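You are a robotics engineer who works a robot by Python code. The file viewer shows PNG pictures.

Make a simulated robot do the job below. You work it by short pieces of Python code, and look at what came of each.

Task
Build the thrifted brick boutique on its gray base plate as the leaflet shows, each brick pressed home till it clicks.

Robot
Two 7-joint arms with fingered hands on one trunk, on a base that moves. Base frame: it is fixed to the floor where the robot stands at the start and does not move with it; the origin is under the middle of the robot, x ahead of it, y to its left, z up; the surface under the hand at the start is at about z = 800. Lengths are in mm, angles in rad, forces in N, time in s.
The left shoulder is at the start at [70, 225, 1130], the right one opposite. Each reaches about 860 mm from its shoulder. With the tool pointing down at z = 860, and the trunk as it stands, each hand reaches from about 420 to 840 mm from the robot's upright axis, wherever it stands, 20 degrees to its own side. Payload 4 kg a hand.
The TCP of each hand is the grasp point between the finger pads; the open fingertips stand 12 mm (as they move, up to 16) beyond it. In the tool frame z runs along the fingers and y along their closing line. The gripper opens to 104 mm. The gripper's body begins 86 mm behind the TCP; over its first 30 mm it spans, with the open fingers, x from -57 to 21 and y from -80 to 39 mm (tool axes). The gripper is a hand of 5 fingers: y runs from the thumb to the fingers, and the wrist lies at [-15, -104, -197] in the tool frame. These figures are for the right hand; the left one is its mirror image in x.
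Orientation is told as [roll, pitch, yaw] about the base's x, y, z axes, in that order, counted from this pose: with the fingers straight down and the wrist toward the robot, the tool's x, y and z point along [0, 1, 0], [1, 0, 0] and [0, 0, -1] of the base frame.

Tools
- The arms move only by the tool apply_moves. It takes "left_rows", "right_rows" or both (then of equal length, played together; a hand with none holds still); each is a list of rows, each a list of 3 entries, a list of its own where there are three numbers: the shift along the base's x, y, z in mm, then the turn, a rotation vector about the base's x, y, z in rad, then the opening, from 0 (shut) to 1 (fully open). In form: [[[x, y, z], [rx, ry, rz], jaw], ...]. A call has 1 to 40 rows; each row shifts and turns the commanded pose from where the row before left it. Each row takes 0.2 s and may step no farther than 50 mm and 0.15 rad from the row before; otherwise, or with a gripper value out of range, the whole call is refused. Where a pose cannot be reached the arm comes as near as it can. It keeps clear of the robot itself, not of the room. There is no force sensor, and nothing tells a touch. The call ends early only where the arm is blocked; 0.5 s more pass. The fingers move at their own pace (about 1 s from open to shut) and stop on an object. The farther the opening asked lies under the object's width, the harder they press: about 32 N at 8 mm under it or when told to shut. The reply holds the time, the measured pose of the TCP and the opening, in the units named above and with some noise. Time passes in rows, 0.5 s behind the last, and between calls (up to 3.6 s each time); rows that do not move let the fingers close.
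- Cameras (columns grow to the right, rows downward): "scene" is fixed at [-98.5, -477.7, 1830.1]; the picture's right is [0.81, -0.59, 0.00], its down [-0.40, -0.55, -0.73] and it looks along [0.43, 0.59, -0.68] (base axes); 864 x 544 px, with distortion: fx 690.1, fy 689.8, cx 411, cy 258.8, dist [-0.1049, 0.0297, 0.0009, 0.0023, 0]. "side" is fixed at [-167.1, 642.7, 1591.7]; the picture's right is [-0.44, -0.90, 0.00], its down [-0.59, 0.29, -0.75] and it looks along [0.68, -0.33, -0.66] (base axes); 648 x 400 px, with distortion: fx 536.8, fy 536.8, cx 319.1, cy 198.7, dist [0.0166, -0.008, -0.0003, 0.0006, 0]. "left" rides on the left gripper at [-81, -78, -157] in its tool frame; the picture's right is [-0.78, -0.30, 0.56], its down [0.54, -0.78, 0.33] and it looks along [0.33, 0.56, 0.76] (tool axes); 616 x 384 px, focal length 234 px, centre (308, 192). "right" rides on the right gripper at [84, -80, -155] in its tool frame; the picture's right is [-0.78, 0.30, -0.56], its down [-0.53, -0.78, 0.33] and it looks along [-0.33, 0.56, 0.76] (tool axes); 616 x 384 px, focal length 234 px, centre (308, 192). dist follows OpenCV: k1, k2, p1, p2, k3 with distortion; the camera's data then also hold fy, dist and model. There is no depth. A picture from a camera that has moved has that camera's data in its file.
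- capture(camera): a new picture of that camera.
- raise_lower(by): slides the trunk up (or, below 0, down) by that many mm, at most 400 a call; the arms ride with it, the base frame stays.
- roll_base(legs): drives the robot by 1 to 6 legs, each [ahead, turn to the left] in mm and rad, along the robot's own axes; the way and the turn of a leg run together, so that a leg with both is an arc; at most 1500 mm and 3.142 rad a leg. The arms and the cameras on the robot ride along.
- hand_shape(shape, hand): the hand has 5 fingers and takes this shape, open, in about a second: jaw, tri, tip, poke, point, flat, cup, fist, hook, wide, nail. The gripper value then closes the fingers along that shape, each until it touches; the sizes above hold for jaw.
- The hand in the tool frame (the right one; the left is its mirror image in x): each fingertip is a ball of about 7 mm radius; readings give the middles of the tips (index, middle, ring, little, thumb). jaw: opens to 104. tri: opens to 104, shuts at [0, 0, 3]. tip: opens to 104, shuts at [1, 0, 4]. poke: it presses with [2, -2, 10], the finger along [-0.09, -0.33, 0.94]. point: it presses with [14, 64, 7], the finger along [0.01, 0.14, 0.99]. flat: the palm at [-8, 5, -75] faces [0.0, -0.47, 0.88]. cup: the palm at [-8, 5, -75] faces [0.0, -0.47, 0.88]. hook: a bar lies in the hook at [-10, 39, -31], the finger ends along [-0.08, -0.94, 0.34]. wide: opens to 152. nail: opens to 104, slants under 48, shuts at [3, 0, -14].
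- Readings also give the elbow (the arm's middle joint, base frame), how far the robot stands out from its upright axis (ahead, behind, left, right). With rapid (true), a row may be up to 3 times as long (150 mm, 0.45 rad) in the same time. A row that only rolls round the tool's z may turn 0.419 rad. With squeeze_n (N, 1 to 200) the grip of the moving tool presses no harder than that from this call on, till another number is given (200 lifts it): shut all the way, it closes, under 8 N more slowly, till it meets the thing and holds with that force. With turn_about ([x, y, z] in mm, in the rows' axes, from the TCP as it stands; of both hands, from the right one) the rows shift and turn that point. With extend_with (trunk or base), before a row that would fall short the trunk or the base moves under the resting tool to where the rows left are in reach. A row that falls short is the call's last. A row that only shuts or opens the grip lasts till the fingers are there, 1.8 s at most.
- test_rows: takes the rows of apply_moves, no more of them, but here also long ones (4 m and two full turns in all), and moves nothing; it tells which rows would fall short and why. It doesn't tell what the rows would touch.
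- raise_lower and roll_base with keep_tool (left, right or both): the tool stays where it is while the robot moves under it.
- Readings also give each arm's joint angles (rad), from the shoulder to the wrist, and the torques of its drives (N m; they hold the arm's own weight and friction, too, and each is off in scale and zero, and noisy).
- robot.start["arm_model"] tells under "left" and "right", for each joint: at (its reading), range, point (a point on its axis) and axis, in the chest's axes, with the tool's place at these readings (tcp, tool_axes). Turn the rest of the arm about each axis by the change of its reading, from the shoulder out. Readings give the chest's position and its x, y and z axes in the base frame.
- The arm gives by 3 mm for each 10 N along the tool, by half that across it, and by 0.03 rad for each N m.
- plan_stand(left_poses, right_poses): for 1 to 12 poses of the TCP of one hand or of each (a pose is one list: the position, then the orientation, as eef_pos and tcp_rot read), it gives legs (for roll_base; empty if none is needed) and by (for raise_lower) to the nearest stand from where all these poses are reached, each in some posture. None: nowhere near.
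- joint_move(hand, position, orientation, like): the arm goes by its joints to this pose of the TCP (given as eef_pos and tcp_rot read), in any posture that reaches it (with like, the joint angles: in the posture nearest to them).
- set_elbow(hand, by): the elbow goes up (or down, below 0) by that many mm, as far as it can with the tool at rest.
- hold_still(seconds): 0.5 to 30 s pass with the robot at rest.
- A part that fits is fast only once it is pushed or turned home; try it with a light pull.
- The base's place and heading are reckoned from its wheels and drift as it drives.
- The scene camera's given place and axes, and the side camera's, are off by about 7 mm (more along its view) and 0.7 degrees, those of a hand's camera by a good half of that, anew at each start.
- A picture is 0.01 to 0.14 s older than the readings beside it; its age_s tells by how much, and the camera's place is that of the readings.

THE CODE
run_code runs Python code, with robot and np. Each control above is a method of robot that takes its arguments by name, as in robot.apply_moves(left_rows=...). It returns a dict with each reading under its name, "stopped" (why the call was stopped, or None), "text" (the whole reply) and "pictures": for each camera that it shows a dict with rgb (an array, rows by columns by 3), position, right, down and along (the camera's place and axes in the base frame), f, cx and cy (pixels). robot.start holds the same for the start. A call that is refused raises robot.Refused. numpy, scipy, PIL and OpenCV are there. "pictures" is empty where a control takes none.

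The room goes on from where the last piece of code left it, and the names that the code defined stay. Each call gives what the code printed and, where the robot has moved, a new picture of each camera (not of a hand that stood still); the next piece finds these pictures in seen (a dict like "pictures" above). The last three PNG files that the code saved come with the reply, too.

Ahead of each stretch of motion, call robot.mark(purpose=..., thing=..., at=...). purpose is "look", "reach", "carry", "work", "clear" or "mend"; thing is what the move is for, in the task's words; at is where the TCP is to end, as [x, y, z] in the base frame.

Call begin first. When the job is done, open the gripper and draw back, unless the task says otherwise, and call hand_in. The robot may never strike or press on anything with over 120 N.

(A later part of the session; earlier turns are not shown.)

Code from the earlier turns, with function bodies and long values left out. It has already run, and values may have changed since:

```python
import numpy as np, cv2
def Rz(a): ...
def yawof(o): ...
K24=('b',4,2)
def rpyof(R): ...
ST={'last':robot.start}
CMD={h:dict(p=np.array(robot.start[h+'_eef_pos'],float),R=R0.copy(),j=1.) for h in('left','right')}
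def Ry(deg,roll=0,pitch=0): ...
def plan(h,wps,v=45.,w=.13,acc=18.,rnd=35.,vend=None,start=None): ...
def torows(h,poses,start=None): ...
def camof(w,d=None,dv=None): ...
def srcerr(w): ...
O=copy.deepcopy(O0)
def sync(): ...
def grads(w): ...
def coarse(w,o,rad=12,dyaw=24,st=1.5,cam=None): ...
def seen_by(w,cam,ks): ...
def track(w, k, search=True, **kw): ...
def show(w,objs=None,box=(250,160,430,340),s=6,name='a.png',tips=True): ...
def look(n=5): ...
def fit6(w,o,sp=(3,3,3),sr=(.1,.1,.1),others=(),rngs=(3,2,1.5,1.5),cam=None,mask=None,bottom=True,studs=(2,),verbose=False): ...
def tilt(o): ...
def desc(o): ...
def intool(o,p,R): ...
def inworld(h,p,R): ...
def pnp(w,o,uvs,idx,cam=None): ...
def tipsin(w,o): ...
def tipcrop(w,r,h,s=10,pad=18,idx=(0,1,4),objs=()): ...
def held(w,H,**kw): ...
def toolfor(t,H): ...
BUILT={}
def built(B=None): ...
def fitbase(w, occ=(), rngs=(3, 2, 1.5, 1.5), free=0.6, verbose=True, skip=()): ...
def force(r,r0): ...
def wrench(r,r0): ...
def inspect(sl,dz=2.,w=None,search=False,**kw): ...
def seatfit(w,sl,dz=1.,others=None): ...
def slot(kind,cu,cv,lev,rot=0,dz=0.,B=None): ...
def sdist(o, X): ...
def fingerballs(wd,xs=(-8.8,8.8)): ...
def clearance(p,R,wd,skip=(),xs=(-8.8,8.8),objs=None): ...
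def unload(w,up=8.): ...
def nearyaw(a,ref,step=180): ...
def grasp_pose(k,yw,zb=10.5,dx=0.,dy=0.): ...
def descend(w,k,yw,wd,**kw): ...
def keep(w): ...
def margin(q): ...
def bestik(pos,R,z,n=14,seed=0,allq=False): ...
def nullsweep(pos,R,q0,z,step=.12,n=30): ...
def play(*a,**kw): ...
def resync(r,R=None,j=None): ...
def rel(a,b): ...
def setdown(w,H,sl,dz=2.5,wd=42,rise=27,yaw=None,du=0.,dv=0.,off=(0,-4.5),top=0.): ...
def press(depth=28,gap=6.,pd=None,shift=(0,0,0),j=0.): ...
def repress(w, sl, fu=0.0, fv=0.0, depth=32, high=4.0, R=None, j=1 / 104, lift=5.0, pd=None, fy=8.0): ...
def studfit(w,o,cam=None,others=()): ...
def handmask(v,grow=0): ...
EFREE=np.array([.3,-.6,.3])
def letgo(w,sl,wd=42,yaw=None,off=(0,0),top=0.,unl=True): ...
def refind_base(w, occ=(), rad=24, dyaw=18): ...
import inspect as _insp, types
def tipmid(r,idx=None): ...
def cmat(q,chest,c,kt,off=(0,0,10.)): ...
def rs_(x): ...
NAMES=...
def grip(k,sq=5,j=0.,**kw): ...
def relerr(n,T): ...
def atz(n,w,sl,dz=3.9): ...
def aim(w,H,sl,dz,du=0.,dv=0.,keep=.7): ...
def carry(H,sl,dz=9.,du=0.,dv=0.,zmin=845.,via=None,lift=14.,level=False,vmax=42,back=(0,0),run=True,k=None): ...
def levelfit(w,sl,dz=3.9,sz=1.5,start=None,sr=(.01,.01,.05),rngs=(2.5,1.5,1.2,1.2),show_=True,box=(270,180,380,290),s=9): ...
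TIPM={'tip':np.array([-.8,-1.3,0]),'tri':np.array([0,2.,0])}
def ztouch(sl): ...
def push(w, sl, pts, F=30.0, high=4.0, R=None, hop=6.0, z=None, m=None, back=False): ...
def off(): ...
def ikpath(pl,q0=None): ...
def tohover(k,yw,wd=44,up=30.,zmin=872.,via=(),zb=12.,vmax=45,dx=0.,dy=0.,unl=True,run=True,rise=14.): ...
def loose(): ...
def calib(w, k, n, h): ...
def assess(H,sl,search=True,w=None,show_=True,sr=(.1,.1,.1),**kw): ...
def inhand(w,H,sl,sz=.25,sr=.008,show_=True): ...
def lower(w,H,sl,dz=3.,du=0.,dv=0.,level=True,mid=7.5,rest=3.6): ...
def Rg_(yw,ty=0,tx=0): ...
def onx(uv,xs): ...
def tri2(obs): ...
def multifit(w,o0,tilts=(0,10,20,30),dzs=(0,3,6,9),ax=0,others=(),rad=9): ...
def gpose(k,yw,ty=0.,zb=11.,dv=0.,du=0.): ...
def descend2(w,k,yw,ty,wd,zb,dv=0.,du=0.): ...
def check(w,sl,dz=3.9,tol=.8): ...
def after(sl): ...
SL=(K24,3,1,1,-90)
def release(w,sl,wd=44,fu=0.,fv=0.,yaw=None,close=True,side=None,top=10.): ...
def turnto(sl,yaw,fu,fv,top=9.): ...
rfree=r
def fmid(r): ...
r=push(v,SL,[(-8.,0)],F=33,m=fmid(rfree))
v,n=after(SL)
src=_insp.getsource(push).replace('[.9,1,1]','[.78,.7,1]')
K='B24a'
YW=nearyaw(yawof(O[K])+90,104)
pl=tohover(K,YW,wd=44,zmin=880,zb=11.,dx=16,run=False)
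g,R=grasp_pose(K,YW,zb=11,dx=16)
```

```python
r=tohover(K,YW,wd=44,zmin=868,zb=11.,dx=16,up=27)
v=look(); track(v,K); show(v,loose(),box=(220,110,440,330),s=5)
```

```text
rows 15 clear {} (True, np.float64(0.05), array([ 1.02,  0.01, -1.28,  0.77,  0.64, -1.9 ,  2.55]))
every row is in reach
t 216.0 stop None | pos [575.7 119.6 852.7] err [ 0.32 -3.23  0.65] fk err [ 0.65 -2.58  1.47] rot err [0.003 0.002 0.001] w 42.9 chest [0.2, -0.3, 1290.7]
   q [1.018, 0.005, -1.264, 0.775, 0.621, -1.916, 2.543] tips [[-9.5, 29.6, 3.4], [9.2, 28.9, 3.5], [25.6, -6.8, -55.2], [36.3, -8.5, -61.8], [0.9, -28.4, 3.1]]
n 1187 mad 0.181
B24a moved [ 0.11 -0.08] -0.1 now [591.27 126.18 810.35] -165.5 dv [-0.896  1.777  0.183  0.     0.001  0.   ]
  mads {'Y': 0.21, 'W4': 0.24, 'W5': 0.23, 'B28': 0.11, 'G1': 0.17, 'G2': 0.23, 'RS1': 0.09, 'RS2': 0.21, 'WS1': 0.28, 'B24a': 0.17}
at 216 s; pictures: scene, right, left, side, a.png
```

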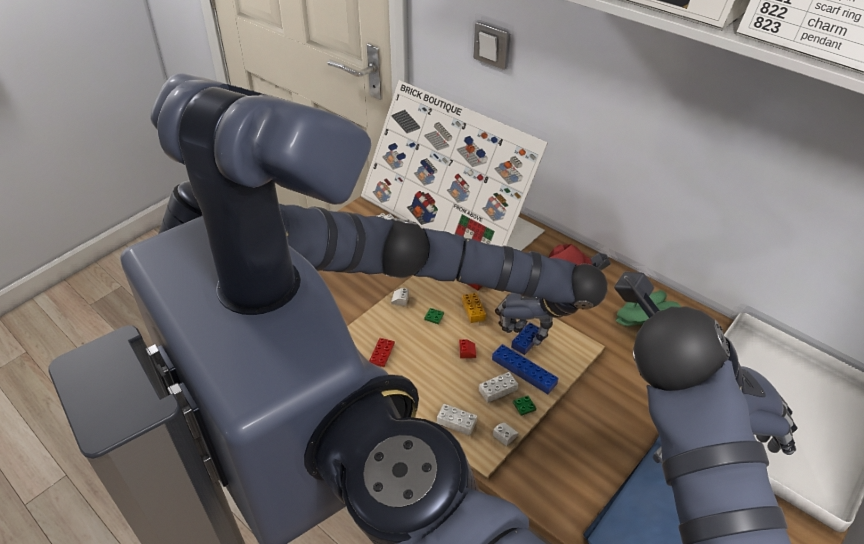

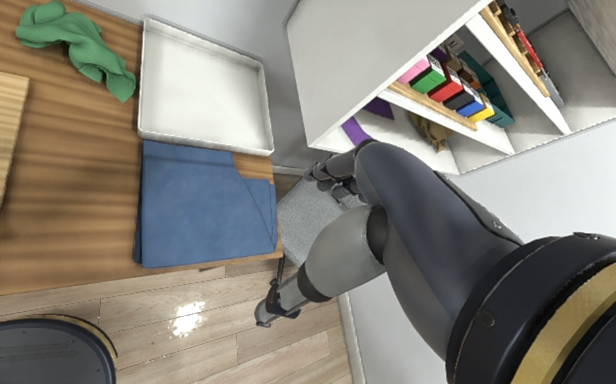

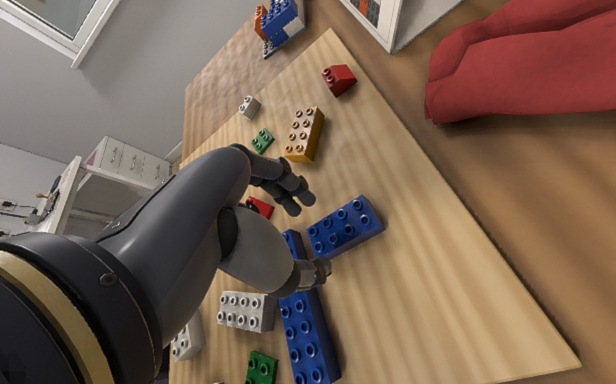

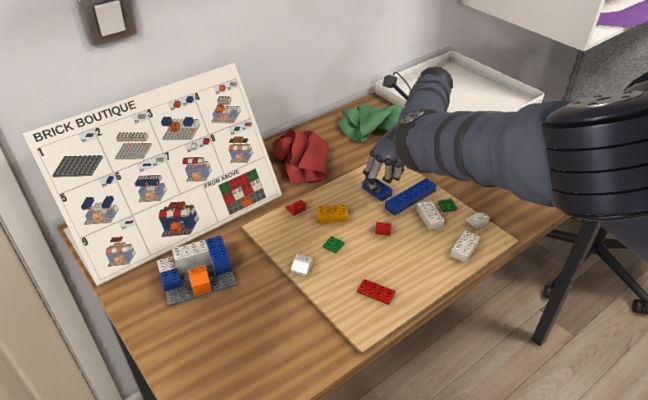

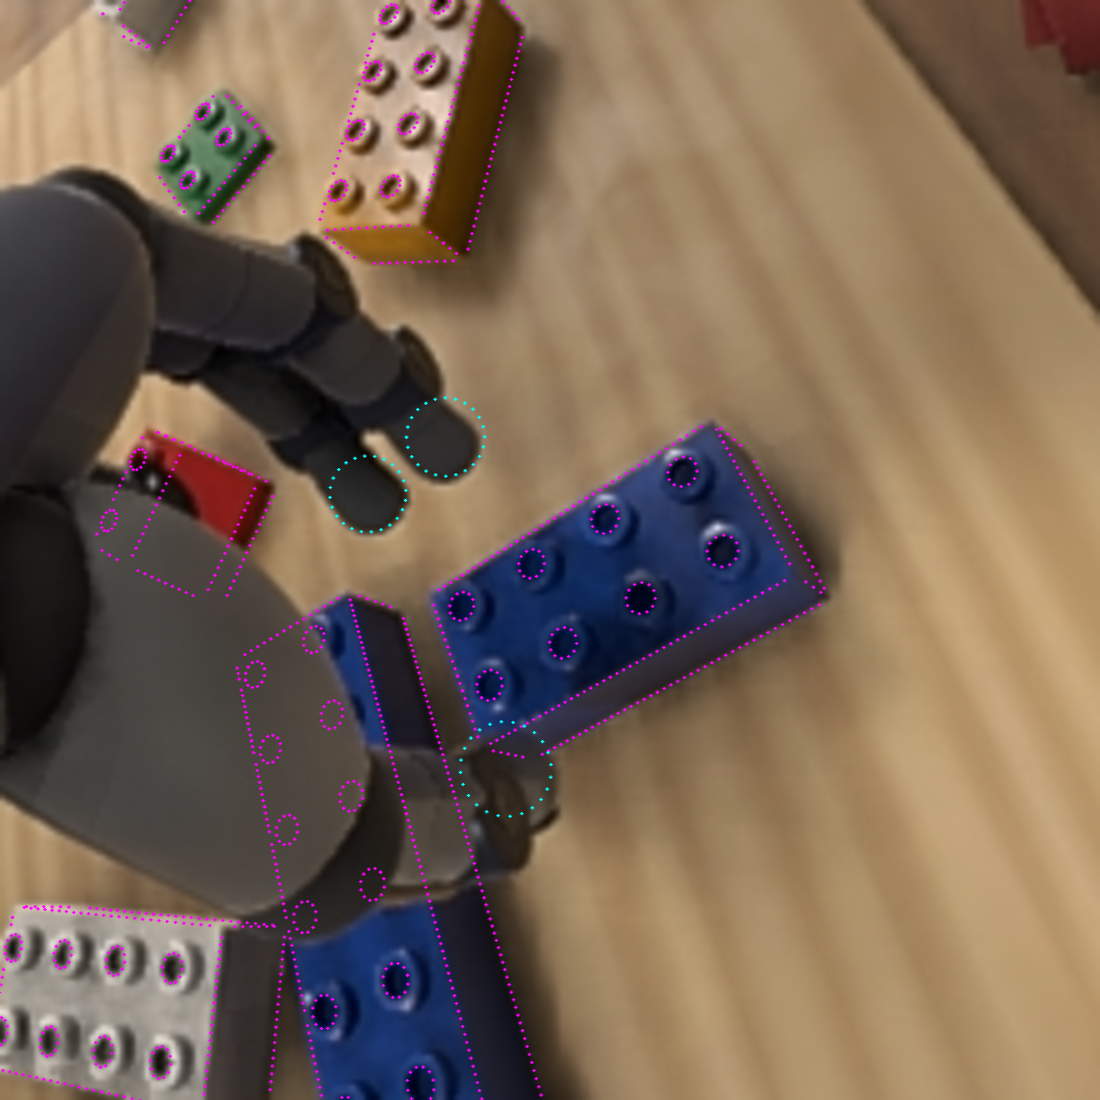

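```python
YW=nearyaw(yawof(O[K])+90,104)
r=descend(v,K,YW,44,zb=11.,dx=15.5)
v=look(); p0=O[K]['p'].copy(); track(v,K,rad=4.5,dyaw=9); tp=np.array(tipsin(v,O[K])); print(tp)
assert np.linalg.norm(O[K]['p']-p0)<1.5 and abs(tp[2,0]-16)<2.5 and abs(tp[0,1]+tp[2,1])<5
v,n,H=grip(K)
```

```text
clear {}
t 217.3 stop None | pos [577.9 120.6 825. ] err [ 1.22 -2.06  0.34] fk err [ 0.58 -2.05  0.62] rot err [ 0.001 -0.001  0.003] w 42.9 chest [0.3, -0.1, 1290.8]
   q [1.033, -0.04, -1.384, 0.639, 0.717, -1.799, 2.548] tips [[-9.5, 29.6, 3.4], [9.2, 28.9, 3.5], [25.6, -6.8, -55.2], [36.3, -8.5, -61.8], [0.9, -28.4, 3.1]]
n 1009 mad 0.19
B24a moved [-0.02 -0.08] -0.09 now [591.25 126.1  810.35] -165.59 dv [-1.307  1.196  0.161  0.001  0.002 -0.001]
  mads {'Y': 0.24, 'W4': 0.19, 'W5': 0.42, 'B28': 0.17, 'G1': 0.18, 'G2': 0.16, 'RS2': 0.18, 'WS1': 0.25, 'B24a': 0.2}
[[  6.2 -30.1  11.6]
 [ 24.9 -29.3  11.5]
 [ 16.3  27.9  11.7]]
t 218.4 stop None | pos [578.  120.2 825.4] err [ 1.32 -2.46  0.74] fk err [ 0.15 -2.47  0.94] rot err [ 0.001 -0.001  0.003] w 28.0 chest [0.2, -0.1, 1290.8]
   q [1.033, -0.04, -1.384, 0.641, 0.717, -1.801, 2.548] tips [[-9.0, 21.2, 4.5], [7.7, 20.5, 3.8], [25.2, -6.8, -55.8], [36.3, -8.5, -61.8], [0.0, -22.6, 3.5]]
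held p [591.05 124.06 809.74] yaw -164.50 tilt [ 0.61 -0.06] sd [0.17 0.22 0.31 0.35 0.27 0.19] mad 0.17 n 234
   in tool [-14.95  -2.12  15.9 ] tips in brick [[5.6, -23.3, 11.7], [22.3, -22.8, 12.4], [15.3, 20.4, 12.1]]
at 218 s; pictures: scene, left, side, a.png
```

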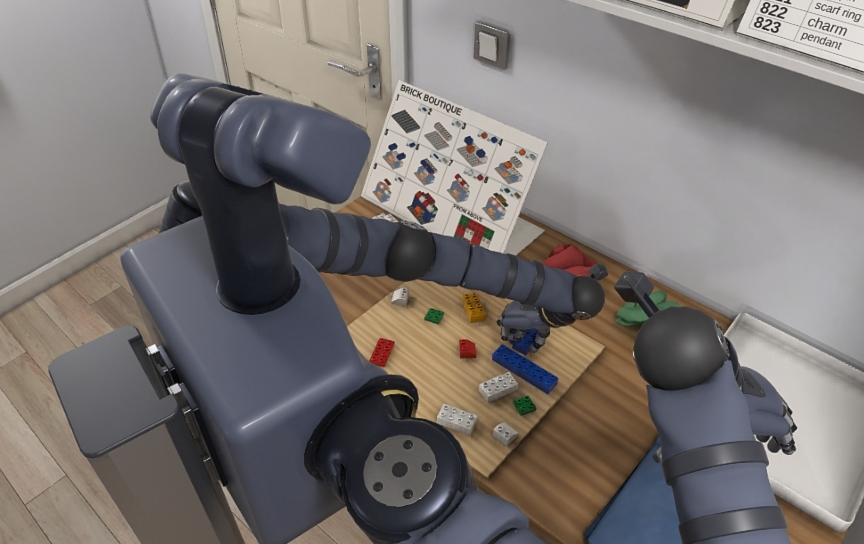

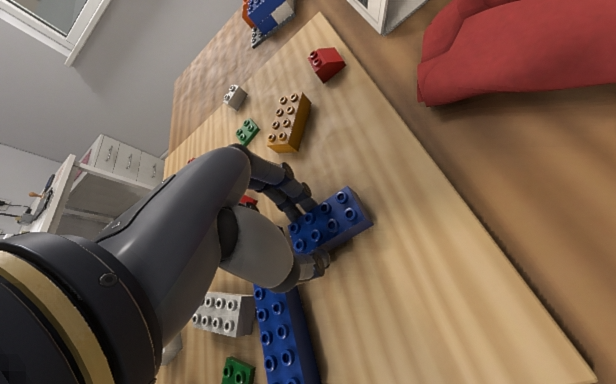

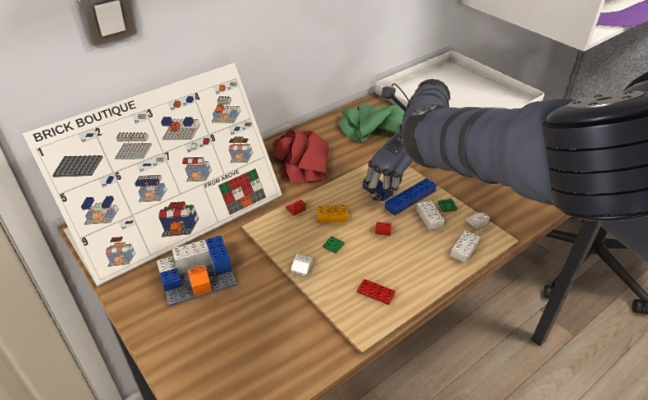

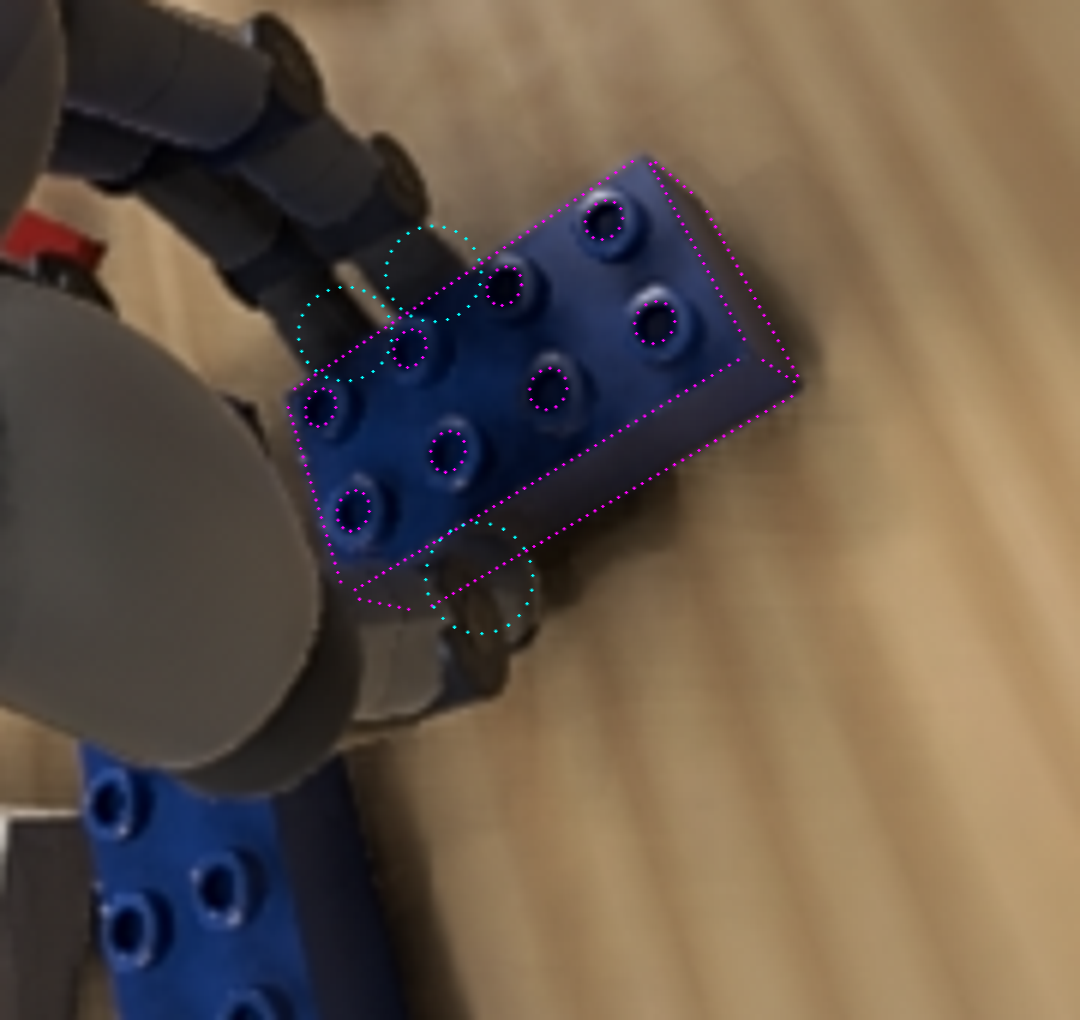

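```python
H=calib(v,K,n,H); HT=H
SL=(K24,-3,1,1,-90)
def goal(H,sl,dz,du=0.,dv=0.,level=True):
    T=slot(*sl); T['p']=T['p']+O['base']['R']@[du,dv,dz]; g,Rg=toolfor(T,H)
    if level: Rg=Ry(np.degrees(rpyof(Rg))[2]); g=T['p']-Rg@H['p']
    return g-EFREE,Rg
g,Rg=goal(HT,SL,12,du=-4); c=CMD['left']; b=O['base']['R']@[-4,0,0]
pl=plan('left',[(c['p']+[0,0,26],None,None),((570,150,861),Ry(99),None),((535,400,878),Rg,None),(np.r_[(g+b)[:2],879],None,None),(g+b*.4+[0,0,9],None,None),(g,None,None)],v=42,acc=9,rnd=14,vend=4)
t=robot.test_rows(left_rows=torows('left',pl))['text']; print(len(pl),ikpath(pl),t[:80]); assert 'every row' in t
print([(p+R@HT['p']).round(0).tolist() for p,R,j in pl[-7:]])
robot.mark(purpose='carry',thing=NAMES[K],at=[float(a) for a in g-[0,0,12]])
r=play(pl); rfree=r
v,n,H=assess(HT,SL)
```

```text
n 990 mad 0.179
B24a moved [0.49 0.13] -0.12 now [591.53 124.19 810.35] -164.62 dv [-1.045  1.38   0.244  0.     0.002 -0.001]
  mads {'Y': 0.24, 'W4': 0.15, 'W5': 0.54, 'B28': 0.19, 'G1': 0.16, 'G2': 0.14, 'RS2': 0.16, 'WS1': 0.18, 'B24a': 0.22}
in tool [-15.15  -2.21  15.37] bias [-0.22 -0.11 -0.57]
19 (True, np.float64(0.09), array([ 0.98,  1.  , -1.4 ,  1.02,  0.76, -1.2 ,  1.81])) every row is in reach
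left fingertips at the last pose, as now bent (base frame)
[[551.0, 512.0, 863.0], [551.0, 549.0, 863.0], [551.0, 579.0, 863.0], [552.0, 603.0, 863.0], [552.0, 607.0, 853.0], [552.0, 606.0, 842.0], [551.0, 605.0, 839.0]]
t 222.6 stop None | pos [536.1 607.2 854.6] err [-0.42 -1.17  0.55] fk err [ 2.3  -2.01  1.17] rot err [0.    0.004 0.003] w 28.2 chest [0.2, 0.1, 1288.6]
   q [0.967, 0.993, -1.354, 1.028, 0.747, -1.218, 1.803] tips [[-9.0, 21.2, 4.5], [9.4, 20.0, 4.5], [25.2, -5.1, -63.8], [36.9, -6.2, -68.9], [0.6, -22.3, 2.6]]
base moved [ 0.11 -0.17] -0.03 dv [-0.074  0.118  0.73   0.001  0.001 -0.   ] mads {'base': (121, 0.26), 'W1': (62, 0.06), 'W2': (58, 0.21), 'O22': (44, 0.54), 'B22a': (21, 0.32), 'B22b': (18, 0.35), 'OS': (111, 0.1), 'W3': (239, 0.28), 'B24b': (158, 0.24)}
held p [552.12 604.43 840.02] yaw 178.48 tilt [ 1.04 -2.18] sd [0.14 0.21 0.29 0.36 0.26 0.2 ] mad 0.16 n 232
   in tool [-15.31  -1.83  14.89] tips in brick [[5.8, -23.1, 10.6], [24.2, -22.6, 10.0], [17.1, 20.1, 11.3]]
   off slot, plate axes (u,v,z) [-4.07  0.19 13.05] turn [-2.16 -1.07  1.64]
   tool err [ 0.48 -1.14  0.91] [0.    0.003 0.003]
at 223 s; pictures: scene, left, side, a.png
```

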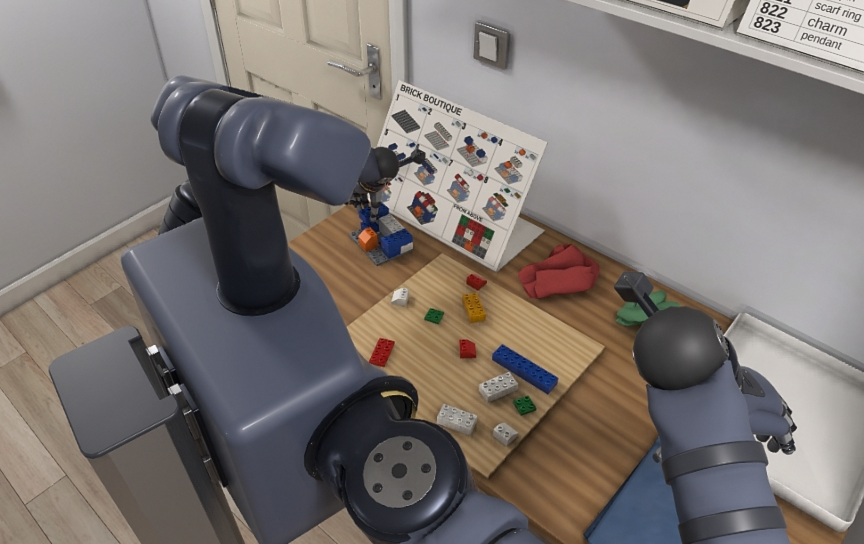

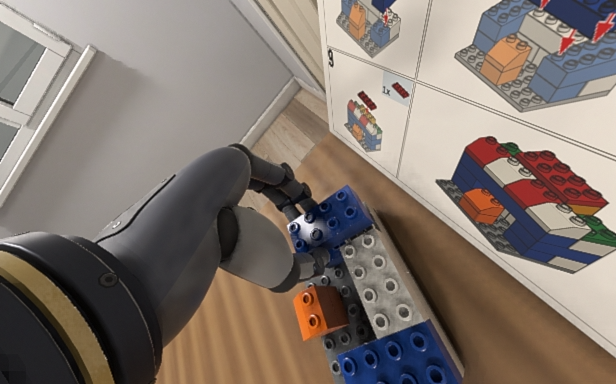

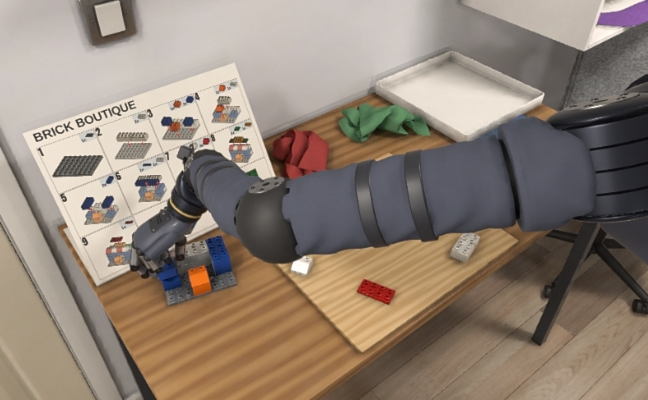

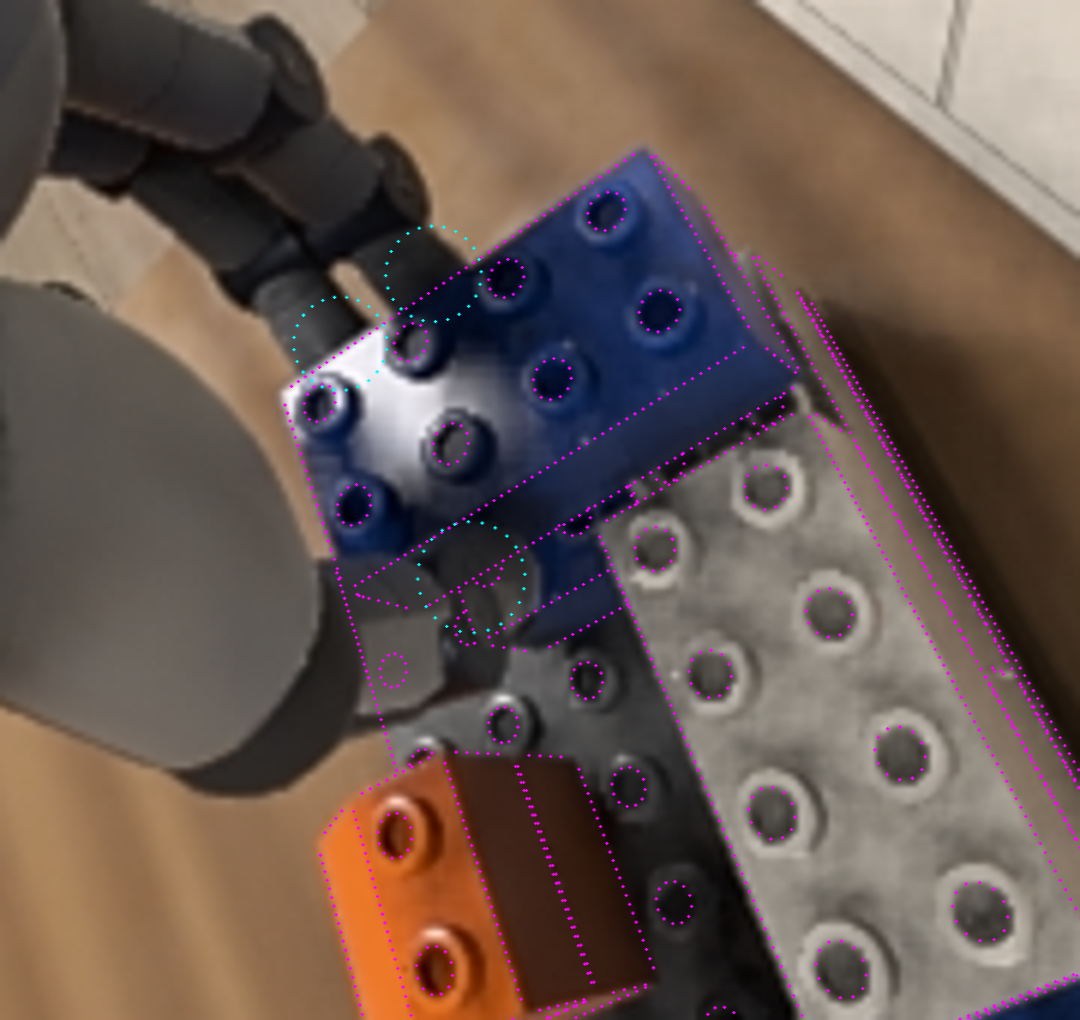

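```python
v,n,H2=lower(v,H,SL,dz=2.8,du=-.2,mid=8,rest=3.9,level=False); print(studfit(v,slot(*SL,dz=3.9),others=built()))
```

```text
t 223.6 stop None | pos [535.8 603.7 845.9] err [ 0.17 -1.01  2.65] fk err [ 0.99 -1.2   1.8 ] rot err [-0.001 -0.001  0.007] w 28.3 chest [0.4, 0.4, 1289.8]
   q [0.951, 1.012, -1.398, 1.072, 0.719, -1.162, 1.876] tips [[-9.0, 21.2, 4.5], [9.4, 20.0, 4.5], [25.2, -5.1, -63.8], [36.9, -6.2, -68.9], [0.6, -22.3, 2.6]]
force [-0.7 -0.5  3.6]
base moved [ 0.53 -0.02] -0.01 dv [-0.369  0.017  0.123 -0.     0.002 -0.   ] mads {'base': (107, 0.27), 'W1': (62, 0.1), 'W2': (41, 0.13), 'O22': (46, 0.35), 'B22b': (5, 0.61), 'OS': (109, 0.11), 'W3': (244, 0.27), 'B24b': (172, 0.3)}
level fit p [551.43 601.11 830.72] yaw 176.80 tilt [-0.05  0.14] sd [0.14 0.26 0.32 0.36 0.24 0.2 ] mad 0.14 n 204
   off slot, plate axes (u,v,z) [-0.73 -0.86  3.74] turn [ 0.14  0.05 -0.04]
   if it rests at 3.9 : [-0.64 -0.8   3.9 ]
in tool [-14.87  -1.47  15.5 ]
{(-3, -1): [-0.02, -0.09], (-3, 1): [0.9, -0.66], (-1, 1): [0.97, -0.59], (1, 1): [-0.43, -0.28]}
at 224 s; pictures: scene, left, side, a.png
```

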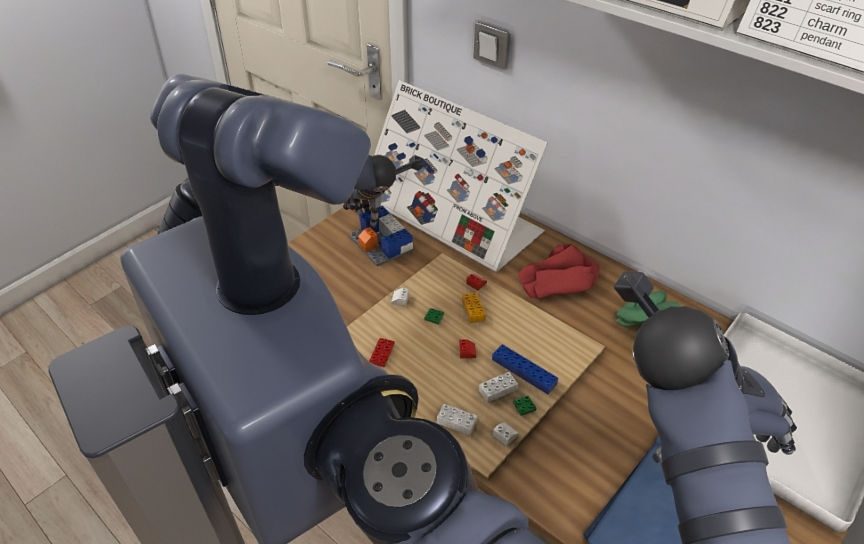

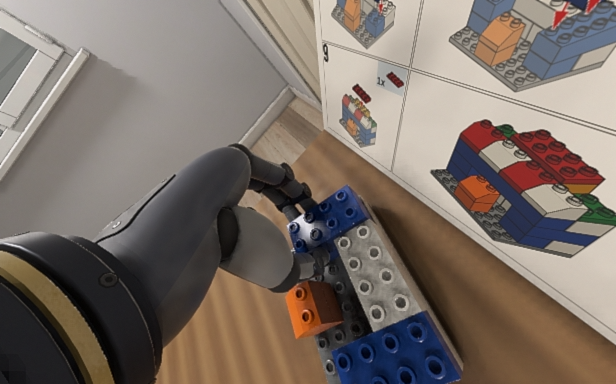

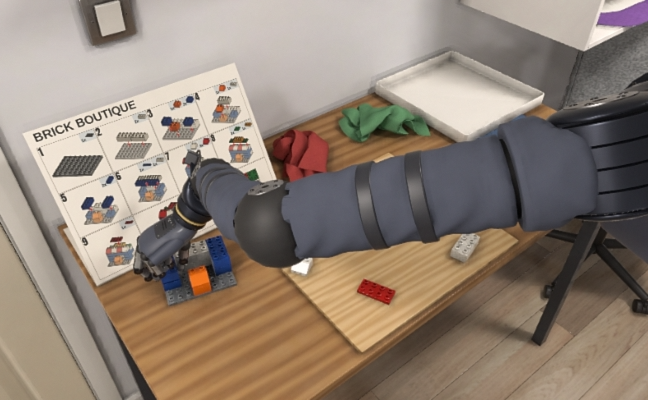

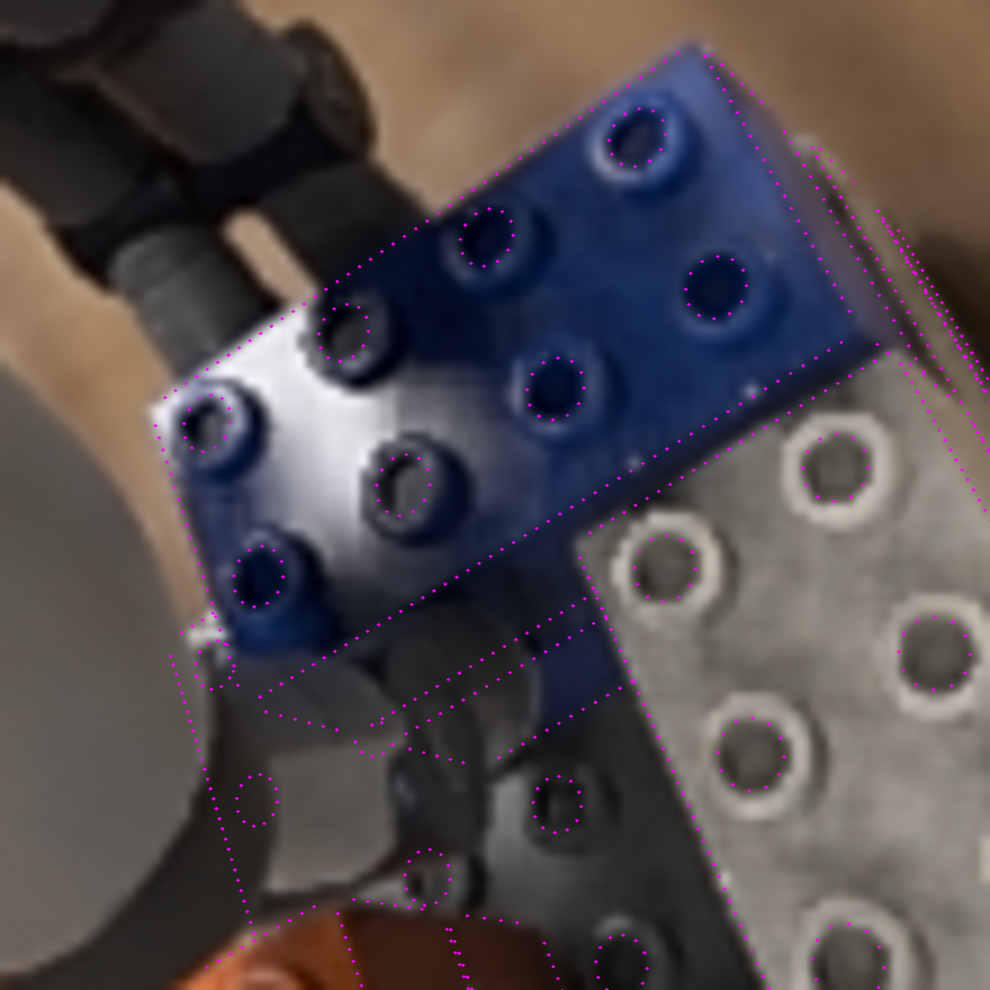

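```python
def nudge(sl,du,dv,up=2.2,down=1.6,rest=3.9,dyaw=0.):
    c=CMD['left']; B=O['base']['R']; q=c['p']+B@[du,dv,up]; R=Rz(np.radians(dyaw))@c['R']
    r=play([(c['p']+[0,0,up],c['R'],c['j']),(q,R,c['j']),(q-[0,0,down],R,c['j'])]); print('force',force(r,rfree).round(1))
    w=look(); fitbase(w,[slot(*sl,dz=rest)]); n=levelfit(w,sl,rest); print(studfit(w,slot(*sl,dz=rest),others=built())); return w,n
v,n=nudge(SL,.5,.8,up=2.4,down=1.5)
```

```text
t 224.6 stop None | pos [537.2 602.5 845.5] err [ 0.8  -1.67  1.35] fk err [ 1.13 -1.57  0.76] rot err [-0.002 -0.002  0.005] w 28.3 chest [0.6, 0.5, 1289.8]
   q [0.951, 1.009, -1.396, 1.07, 0.719, -1.164, 1.874] tips [[-9.0, 21.2, 4.5], [9.4, 20.0, 4.5], [25.2, -5.1, -63.8], [36.9, -6.2, -68.9], [0.6, -22.3, 2.6]]
force [-0.4 -0.2  1. ]
base moved [ 0.43 -0.27] 0.04 dv [-0.298  0.186  0.716  0.     0.003 -0.   ] mads {'base': (107, 0.28), 'W1': (62, 0.08), 'W2': (41, 0.12), 'O22': (46, 0.34), 'B22b': (4, 0.41), 'OS': (104, 0.1), 'W3': (244, 0.27), 'B24b': (173, 0.38)}
level fit p [552.93 600.02 830.59] yaw 176.52 tilt [-0.16  0.3 ] sd [0.16 0.26 0.34 0.35 0.27 0.2 ] mad 0.17 n 203
   off slot, plate axes (u,v,z) [0.05 0.28 3.62] turn [ 0.3   0.15 -0.36]
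   if it rests at 3.9 : [0.21 0.38 3.9 ]
{(-3, -1): [-0.14, 0.42], (-3, 1): [-0.15, 0.38], (-1, 1): [-0.2, 0.32], (1, 1): [-0.65, 0.65]}
at 225 s; pictures: scene, side, a.png
```

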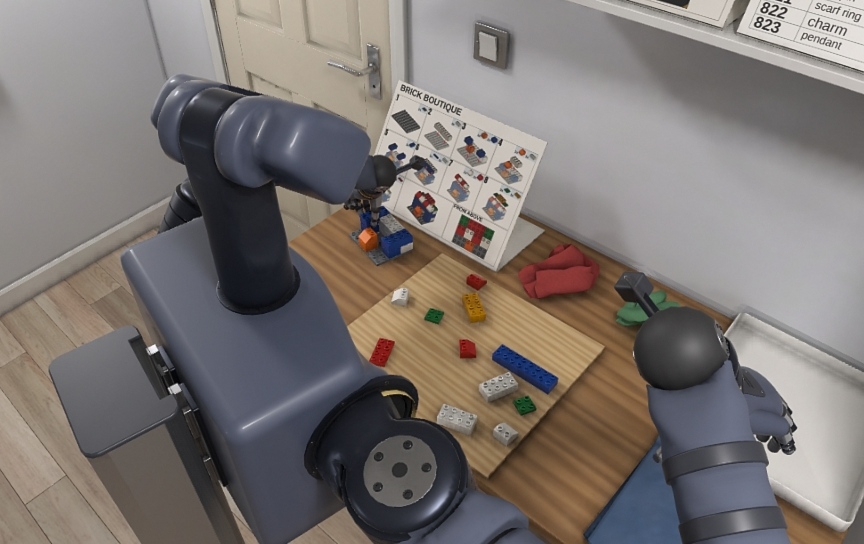

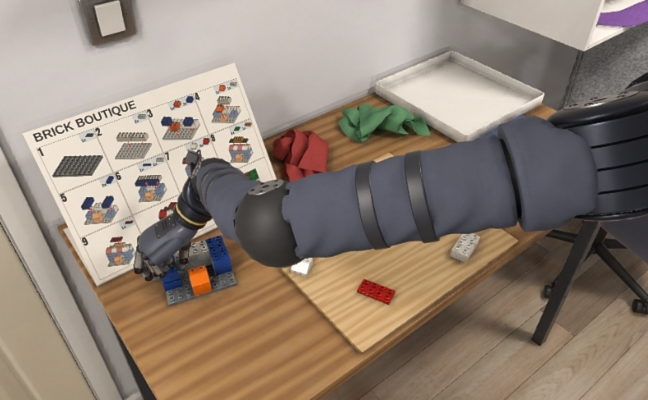

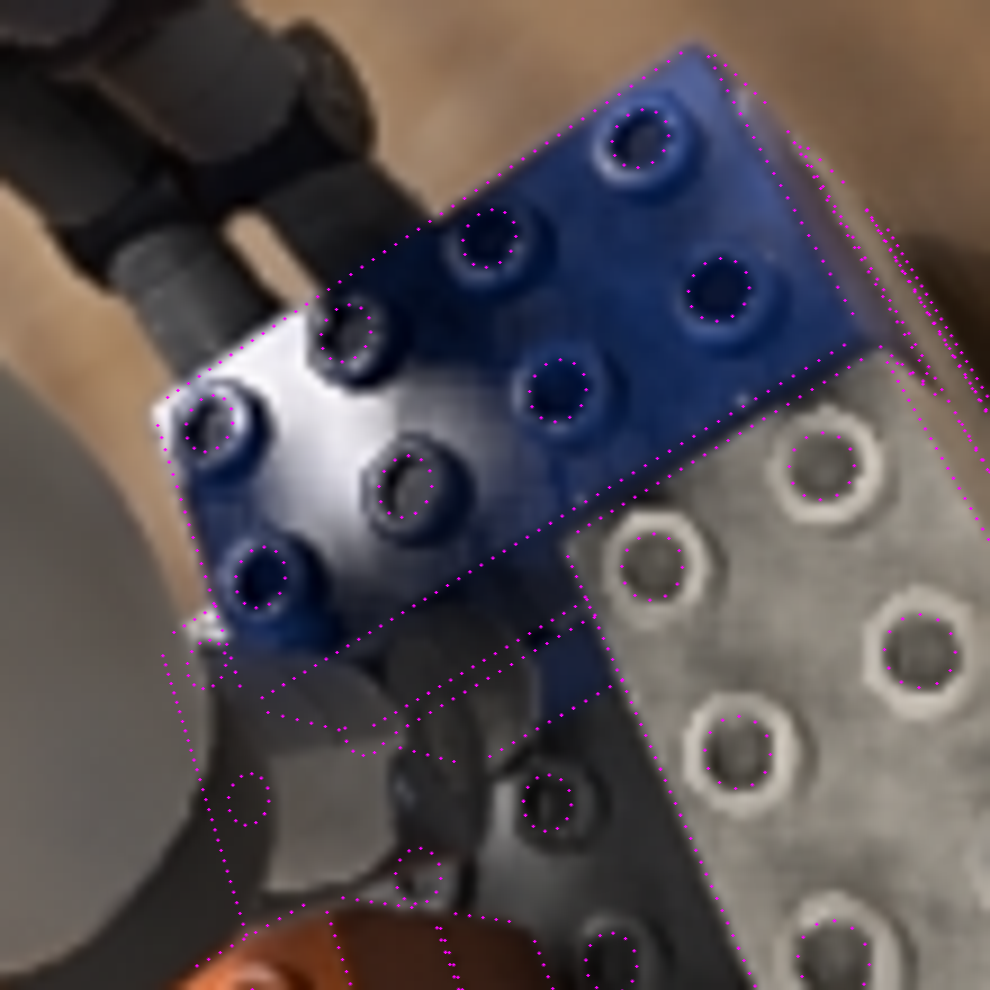

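```python
r=release(v,SL,44,fu=-7.,side=-1.5); rfree=r
v=look(); assert check(v,SL)
r=push(v,SL,[(-7.,0),(7.5,0)],F=32,m=fmid(rfree)*[1,.7,0])
v,n=after(SL)
```

```text
t 229.0 stop None | pos [551.7 603.8 871.6] err [-0.86 -1.59  1.21] fk err [ 0.91 -0.72  1.58] rot err [ 0.003 -0.001 -0.   ] w 0.1 chest [0.6, 0.6, 1289.8]
   q [1.016, 0.969, -1.365, 0.998, 0.756, -1.248, 1.787] tips [[-9.6, 4.4, 3.9], [9.2, 2.5, 4.5], [24.5, -7.0, -55.0], [36.3, -8.9, -62.0], [0.2, -6.9, 3.2]]
base moved [-0.25  0.21] 0.01 dv [ 0.173 -0.144  0.426 -0.     0.001  0.   ] mads {'base': (139, 0.21), 'W1': (54, 0.05), 'W2': (37, 0.07), 'O22': (40, 0.49), 'B22a': (19, 0.29), 'B22b': (13, 0.36), 'OS': (101, 0.12), 'W3': (222, 0.25), 'B24b': (157, 0.3)}
level fit p [552.25 600.55 830.02] yaw 176.66 tilt [-0.09  0.17] sd [0.26 0.29 0.67 0.38 0.39 0.21] mad 0.24 n 164
   off slot, plate axes (u,v,z) [-0.25 -0.15  3.05] turn [ 0.17  0.08 -0.23]
   if it rests at 3.9 : [0.12 0.22 3.9 ]
   if it rests at 3.9 : [0.12 0.22 3.9 ]
{(-3, -1): [0.08, 0.27], (-3, 1): [-0.13, 0.35], (-1, 1): [-0.17, 0.36]}
t 232.8 stop None | pos [552.1 589.7 858.9] err [ 4.96 -1.96 20.27] fk err [ 4.11 -3.71 16.84] rot err [ 0.009 -0.025  0.004] w 0.1 chest [-2.9, -5.0, 1289.3]
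   q [0.995, 0.951, -1.382, 1.002, 0.744, -1.223, 1.847] tips [[-7.2, -1.0, 3.3], [8.4, 0.6, 1.7], [25.6, -3.6, -66.0], [37.2, -6.8, -71.7], [1.2, -6.2, 3.6]]
force [ 5.9  0.6 33.2] rows 16
base moved [-0.57 -0.17] 0.09 dv [ 0.393  0.118  2.164 -0.001 -0.001  0.   ] mads {'base': (121, 0.53), 'W1': (52, 0.12), 'W2': (22, 0.19), 'O22': (40, 0.59), 'B22b': (1, 1.56), 'OS': (91, 0.14), 'W3': (215, 0.38), 'B24b': (222, 0.42)}
level fit p [551.02 599.36 824.74] yaw 176.81 tilt [-0.2   0.26] sd [0.45 0.94 1.64 1.04 0.93 0.51] mad 0.15 n 63
   off slot, plate axes (u,v,z) [ 0.83 -0.68 -2.24] turn [ 0.26  0.2  -0.18]
   if it rests at 0.0 : [1.98 0.29 0.  ]
   seat dz 0.02 tilt [1.3 0.5] mad 0.21 | level: dz 1.00 mad 0.34 n 99
[[-8.5, 11.5, 29.8], [7.2, 10.0, 31.0], [-0.1, 16.7, 29.3]] {(-3, -1): [0.61, -0.56], (-3, 1): [0.21, 0.03]}
at 233 s; pictures: scene, right, left, side, a.png
```

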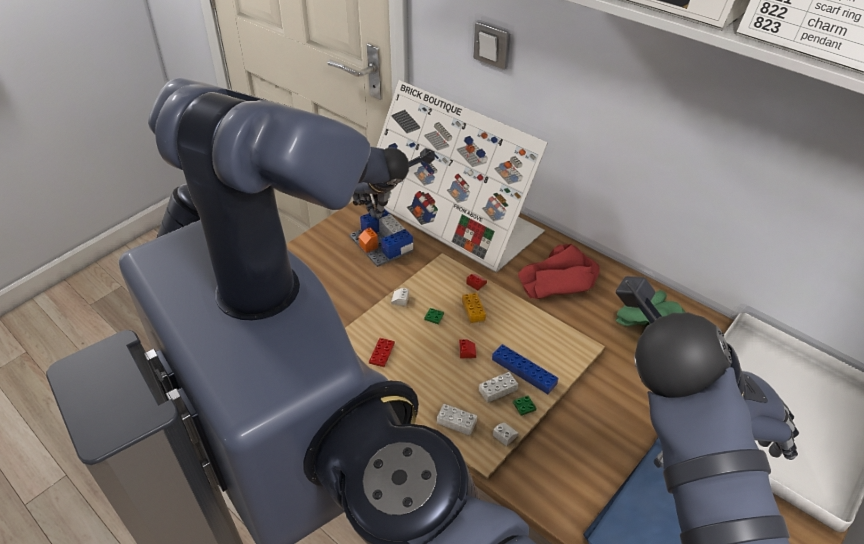

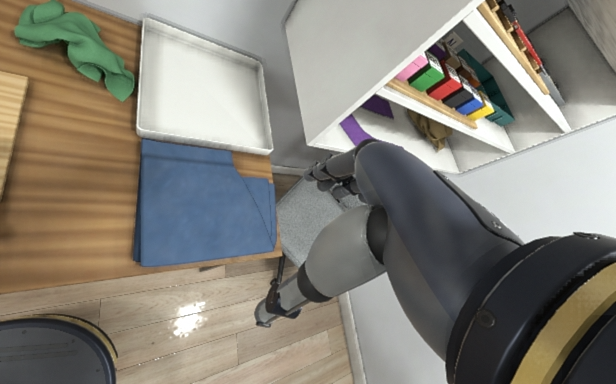

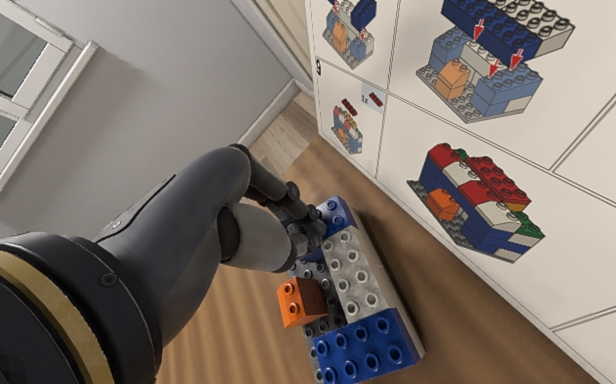

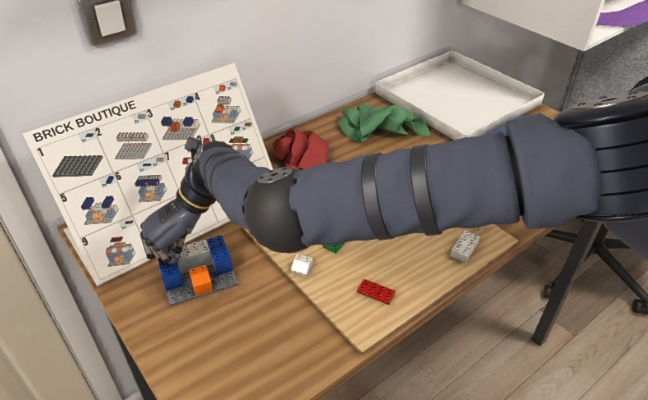

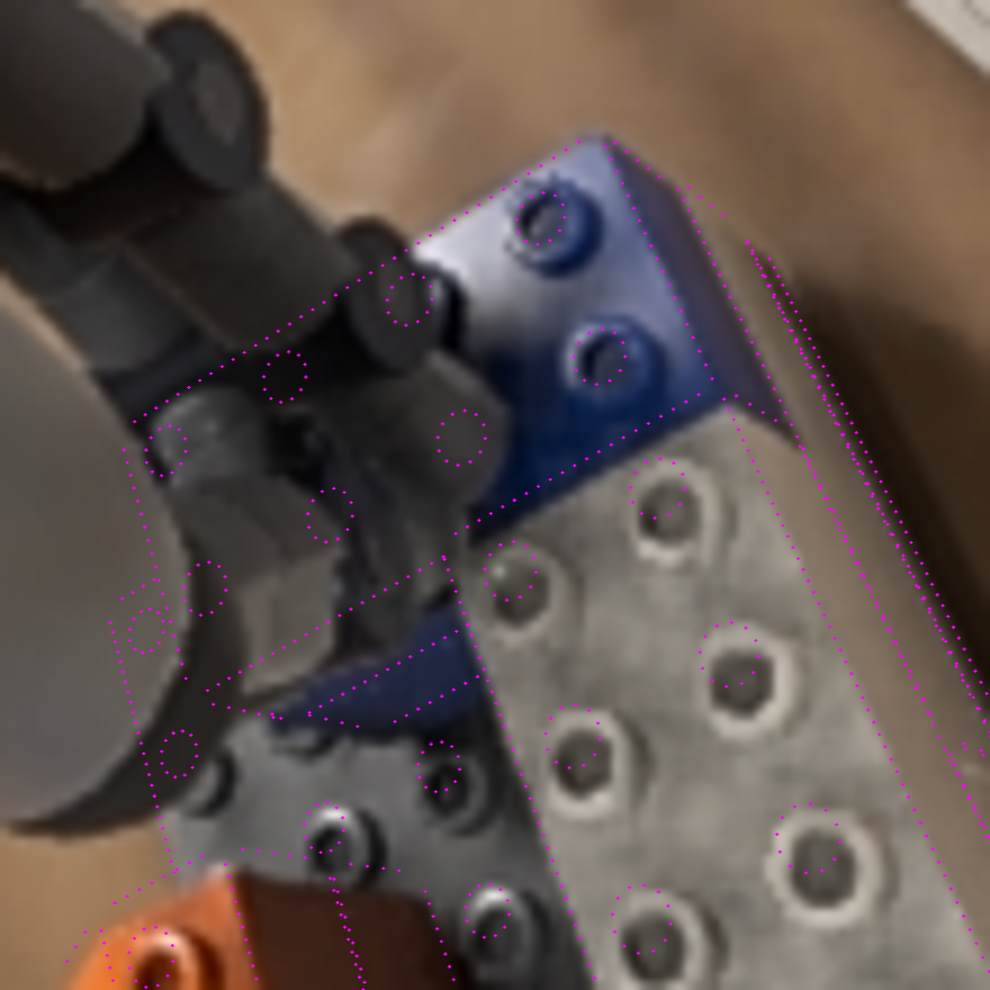

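```python
def after(sl,w=None):
    w=w or look(); refind_base(w,rad=4.5,dyaw=3); fitbase(w,[slot(*sl)],free=1.5); fitbase(w,[slot(*sl)]); n=levelfit(w,sl,0.,sr=(.05,.05,.05),sz=3); seatfit(w,sl); print(tipsin(w,slot(*sl)),studfit(w,slot(*sl),others=built())); return w,n
v,n=after(SL); print(O['base']['p'],yawof(O['base']))
```

```text
base -> [533.245 550.064 800.676] -93.01177364050355
base moved [-0.45  0.46] 0.07 dv [ 0.05  -0.051  2.177  0.003 -0.     0.   ] mads {'base': (120, 0.22), 'W1': (53, 0.12), 'W2': (22, 0.24), 'O22': (41, 0.4), 'B22b': (4, 0.36), 'OS': (96, 0.11), 'W3': (219, 0.23), 'B24b': (210, 0.27)}
base moved [-0.03  0.03] -0.0 dv [ 0.021 -0.022  2.179  0.003 -0.     0.   ] mads {'base': (120, 0.22), 'W1': (53, 0.12), 'W2': (38, 0.12), 'O22': (41, 0.4), 'B22b': (4, 0.36), 'OS': (96, 0.11), 'W3': (219, 0.23), 'B24b': (210, 0.27)}
level fit p [551.32 598.14 826.68] yaw 176.87 tilt [-1.48  0.58] sd [0.32 0.87 1.25 0.82 0.49 0.39] mad 0.09 n 106
   off slot, plate axes (u,v,z) [-0.47  0.09 -0.29] turn [ 0.58  1.47 -0.18]
   if it rests at 0.0 : [-0.32  0.22  0.  ]
   seat dz 0.26 tilt [-0.9  0.1] mad 0.15 | level: dz -0.20 mad 0.19 n 105
[[-8.5, 9.2, 29.8], [7.1, 7.6, 31.1], [-0.1, 14.4, 29.3]] {(-3, -1): [0.01, 0.1], (-3, 1): [-0.17, 0.21]}
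[532.761 550.557 800.676] -92.94210845015022
at 233 s; pictures: a.png
```

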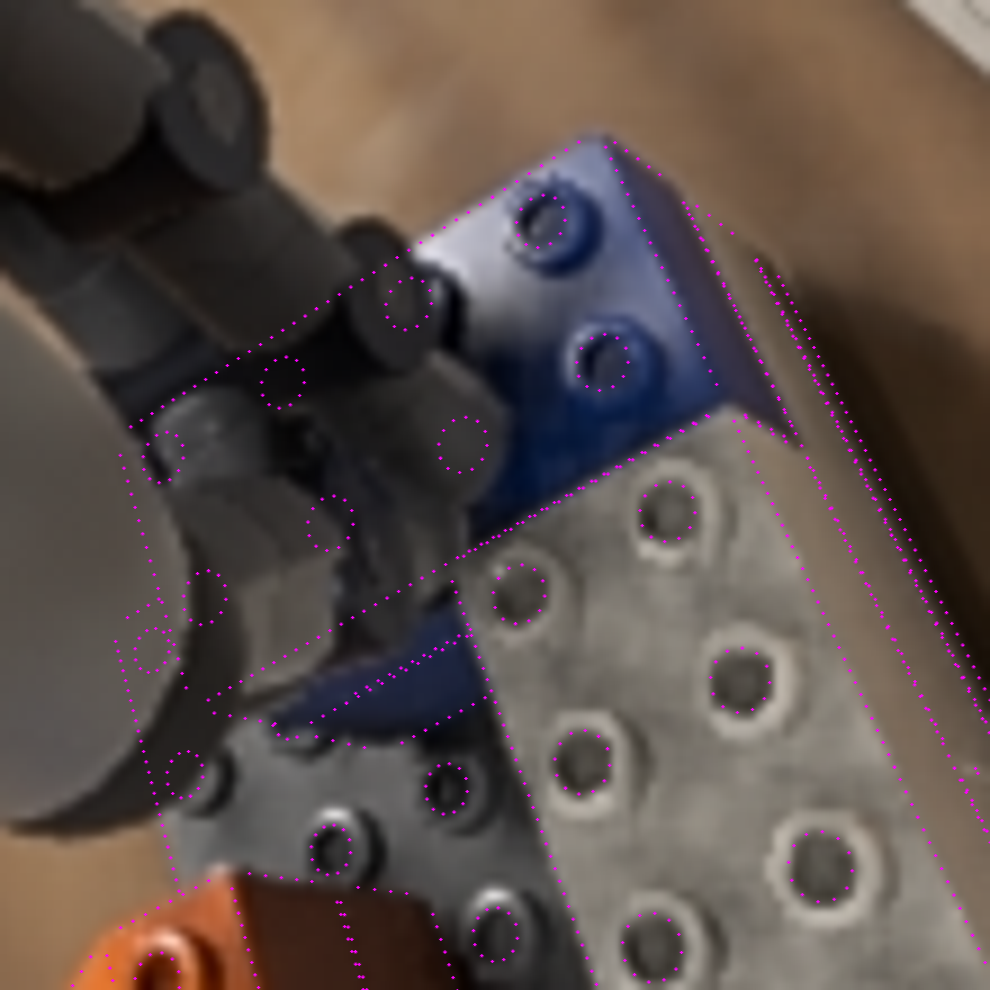

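```python
BUILT[K]=SL; O[K]['on']='plate'
K='W5'; YW=nearyaw(yawof(O[K])+90,29)
r=tohover(K,YW,zmin=876,zb=11.)
v=look(); track(v,K); show(v,loose(),box=(220,130,420,330),s=5)
```

```text
rows 19 clear {} (True, np.float64(0.08), array([ 0.84,  0.38, -1.73,  2.05,  0.25, -1.92,  2.16]))
every row is in reach
t 237.1 stop None | pos [362.9  60.4 854.9] err [ 0.39 -0.51 -0.15] fk err [ 1.65 -1.37  1.89] rot err [0.001 0.002 0.005] w 43.0 chest [0.1, -0.0, 1291.4]
   q [0.838, 0.379, -1.723, 2.042, 0.244, -1.927, 2.159] tips [[-8.2, 28.6, 3.2], [9.2, 28.9, 4.1], [25.3, -7.4, -54.9], [37.4, -8.3, -61.8], [0.3, -30.3, 2.7]]
n 1209 mad 0.186
W5 moved [-0.04  0.17] -0.14 now [362.78  60.48 810.35] -61.0 dv [ 0.259  0.884 -0.18   0.003 -0.001 -0.002]
  mads {'Y': 0.23, 'W4': 0.13, 'B28': 0.24, 'G2': 0.2, 'RS1': 0.15, 'RS2': 0.2, 'WS2': 0.21, 'W5': 0.14}
at 237 s; pictures: scene, right, left, side, a.png
```

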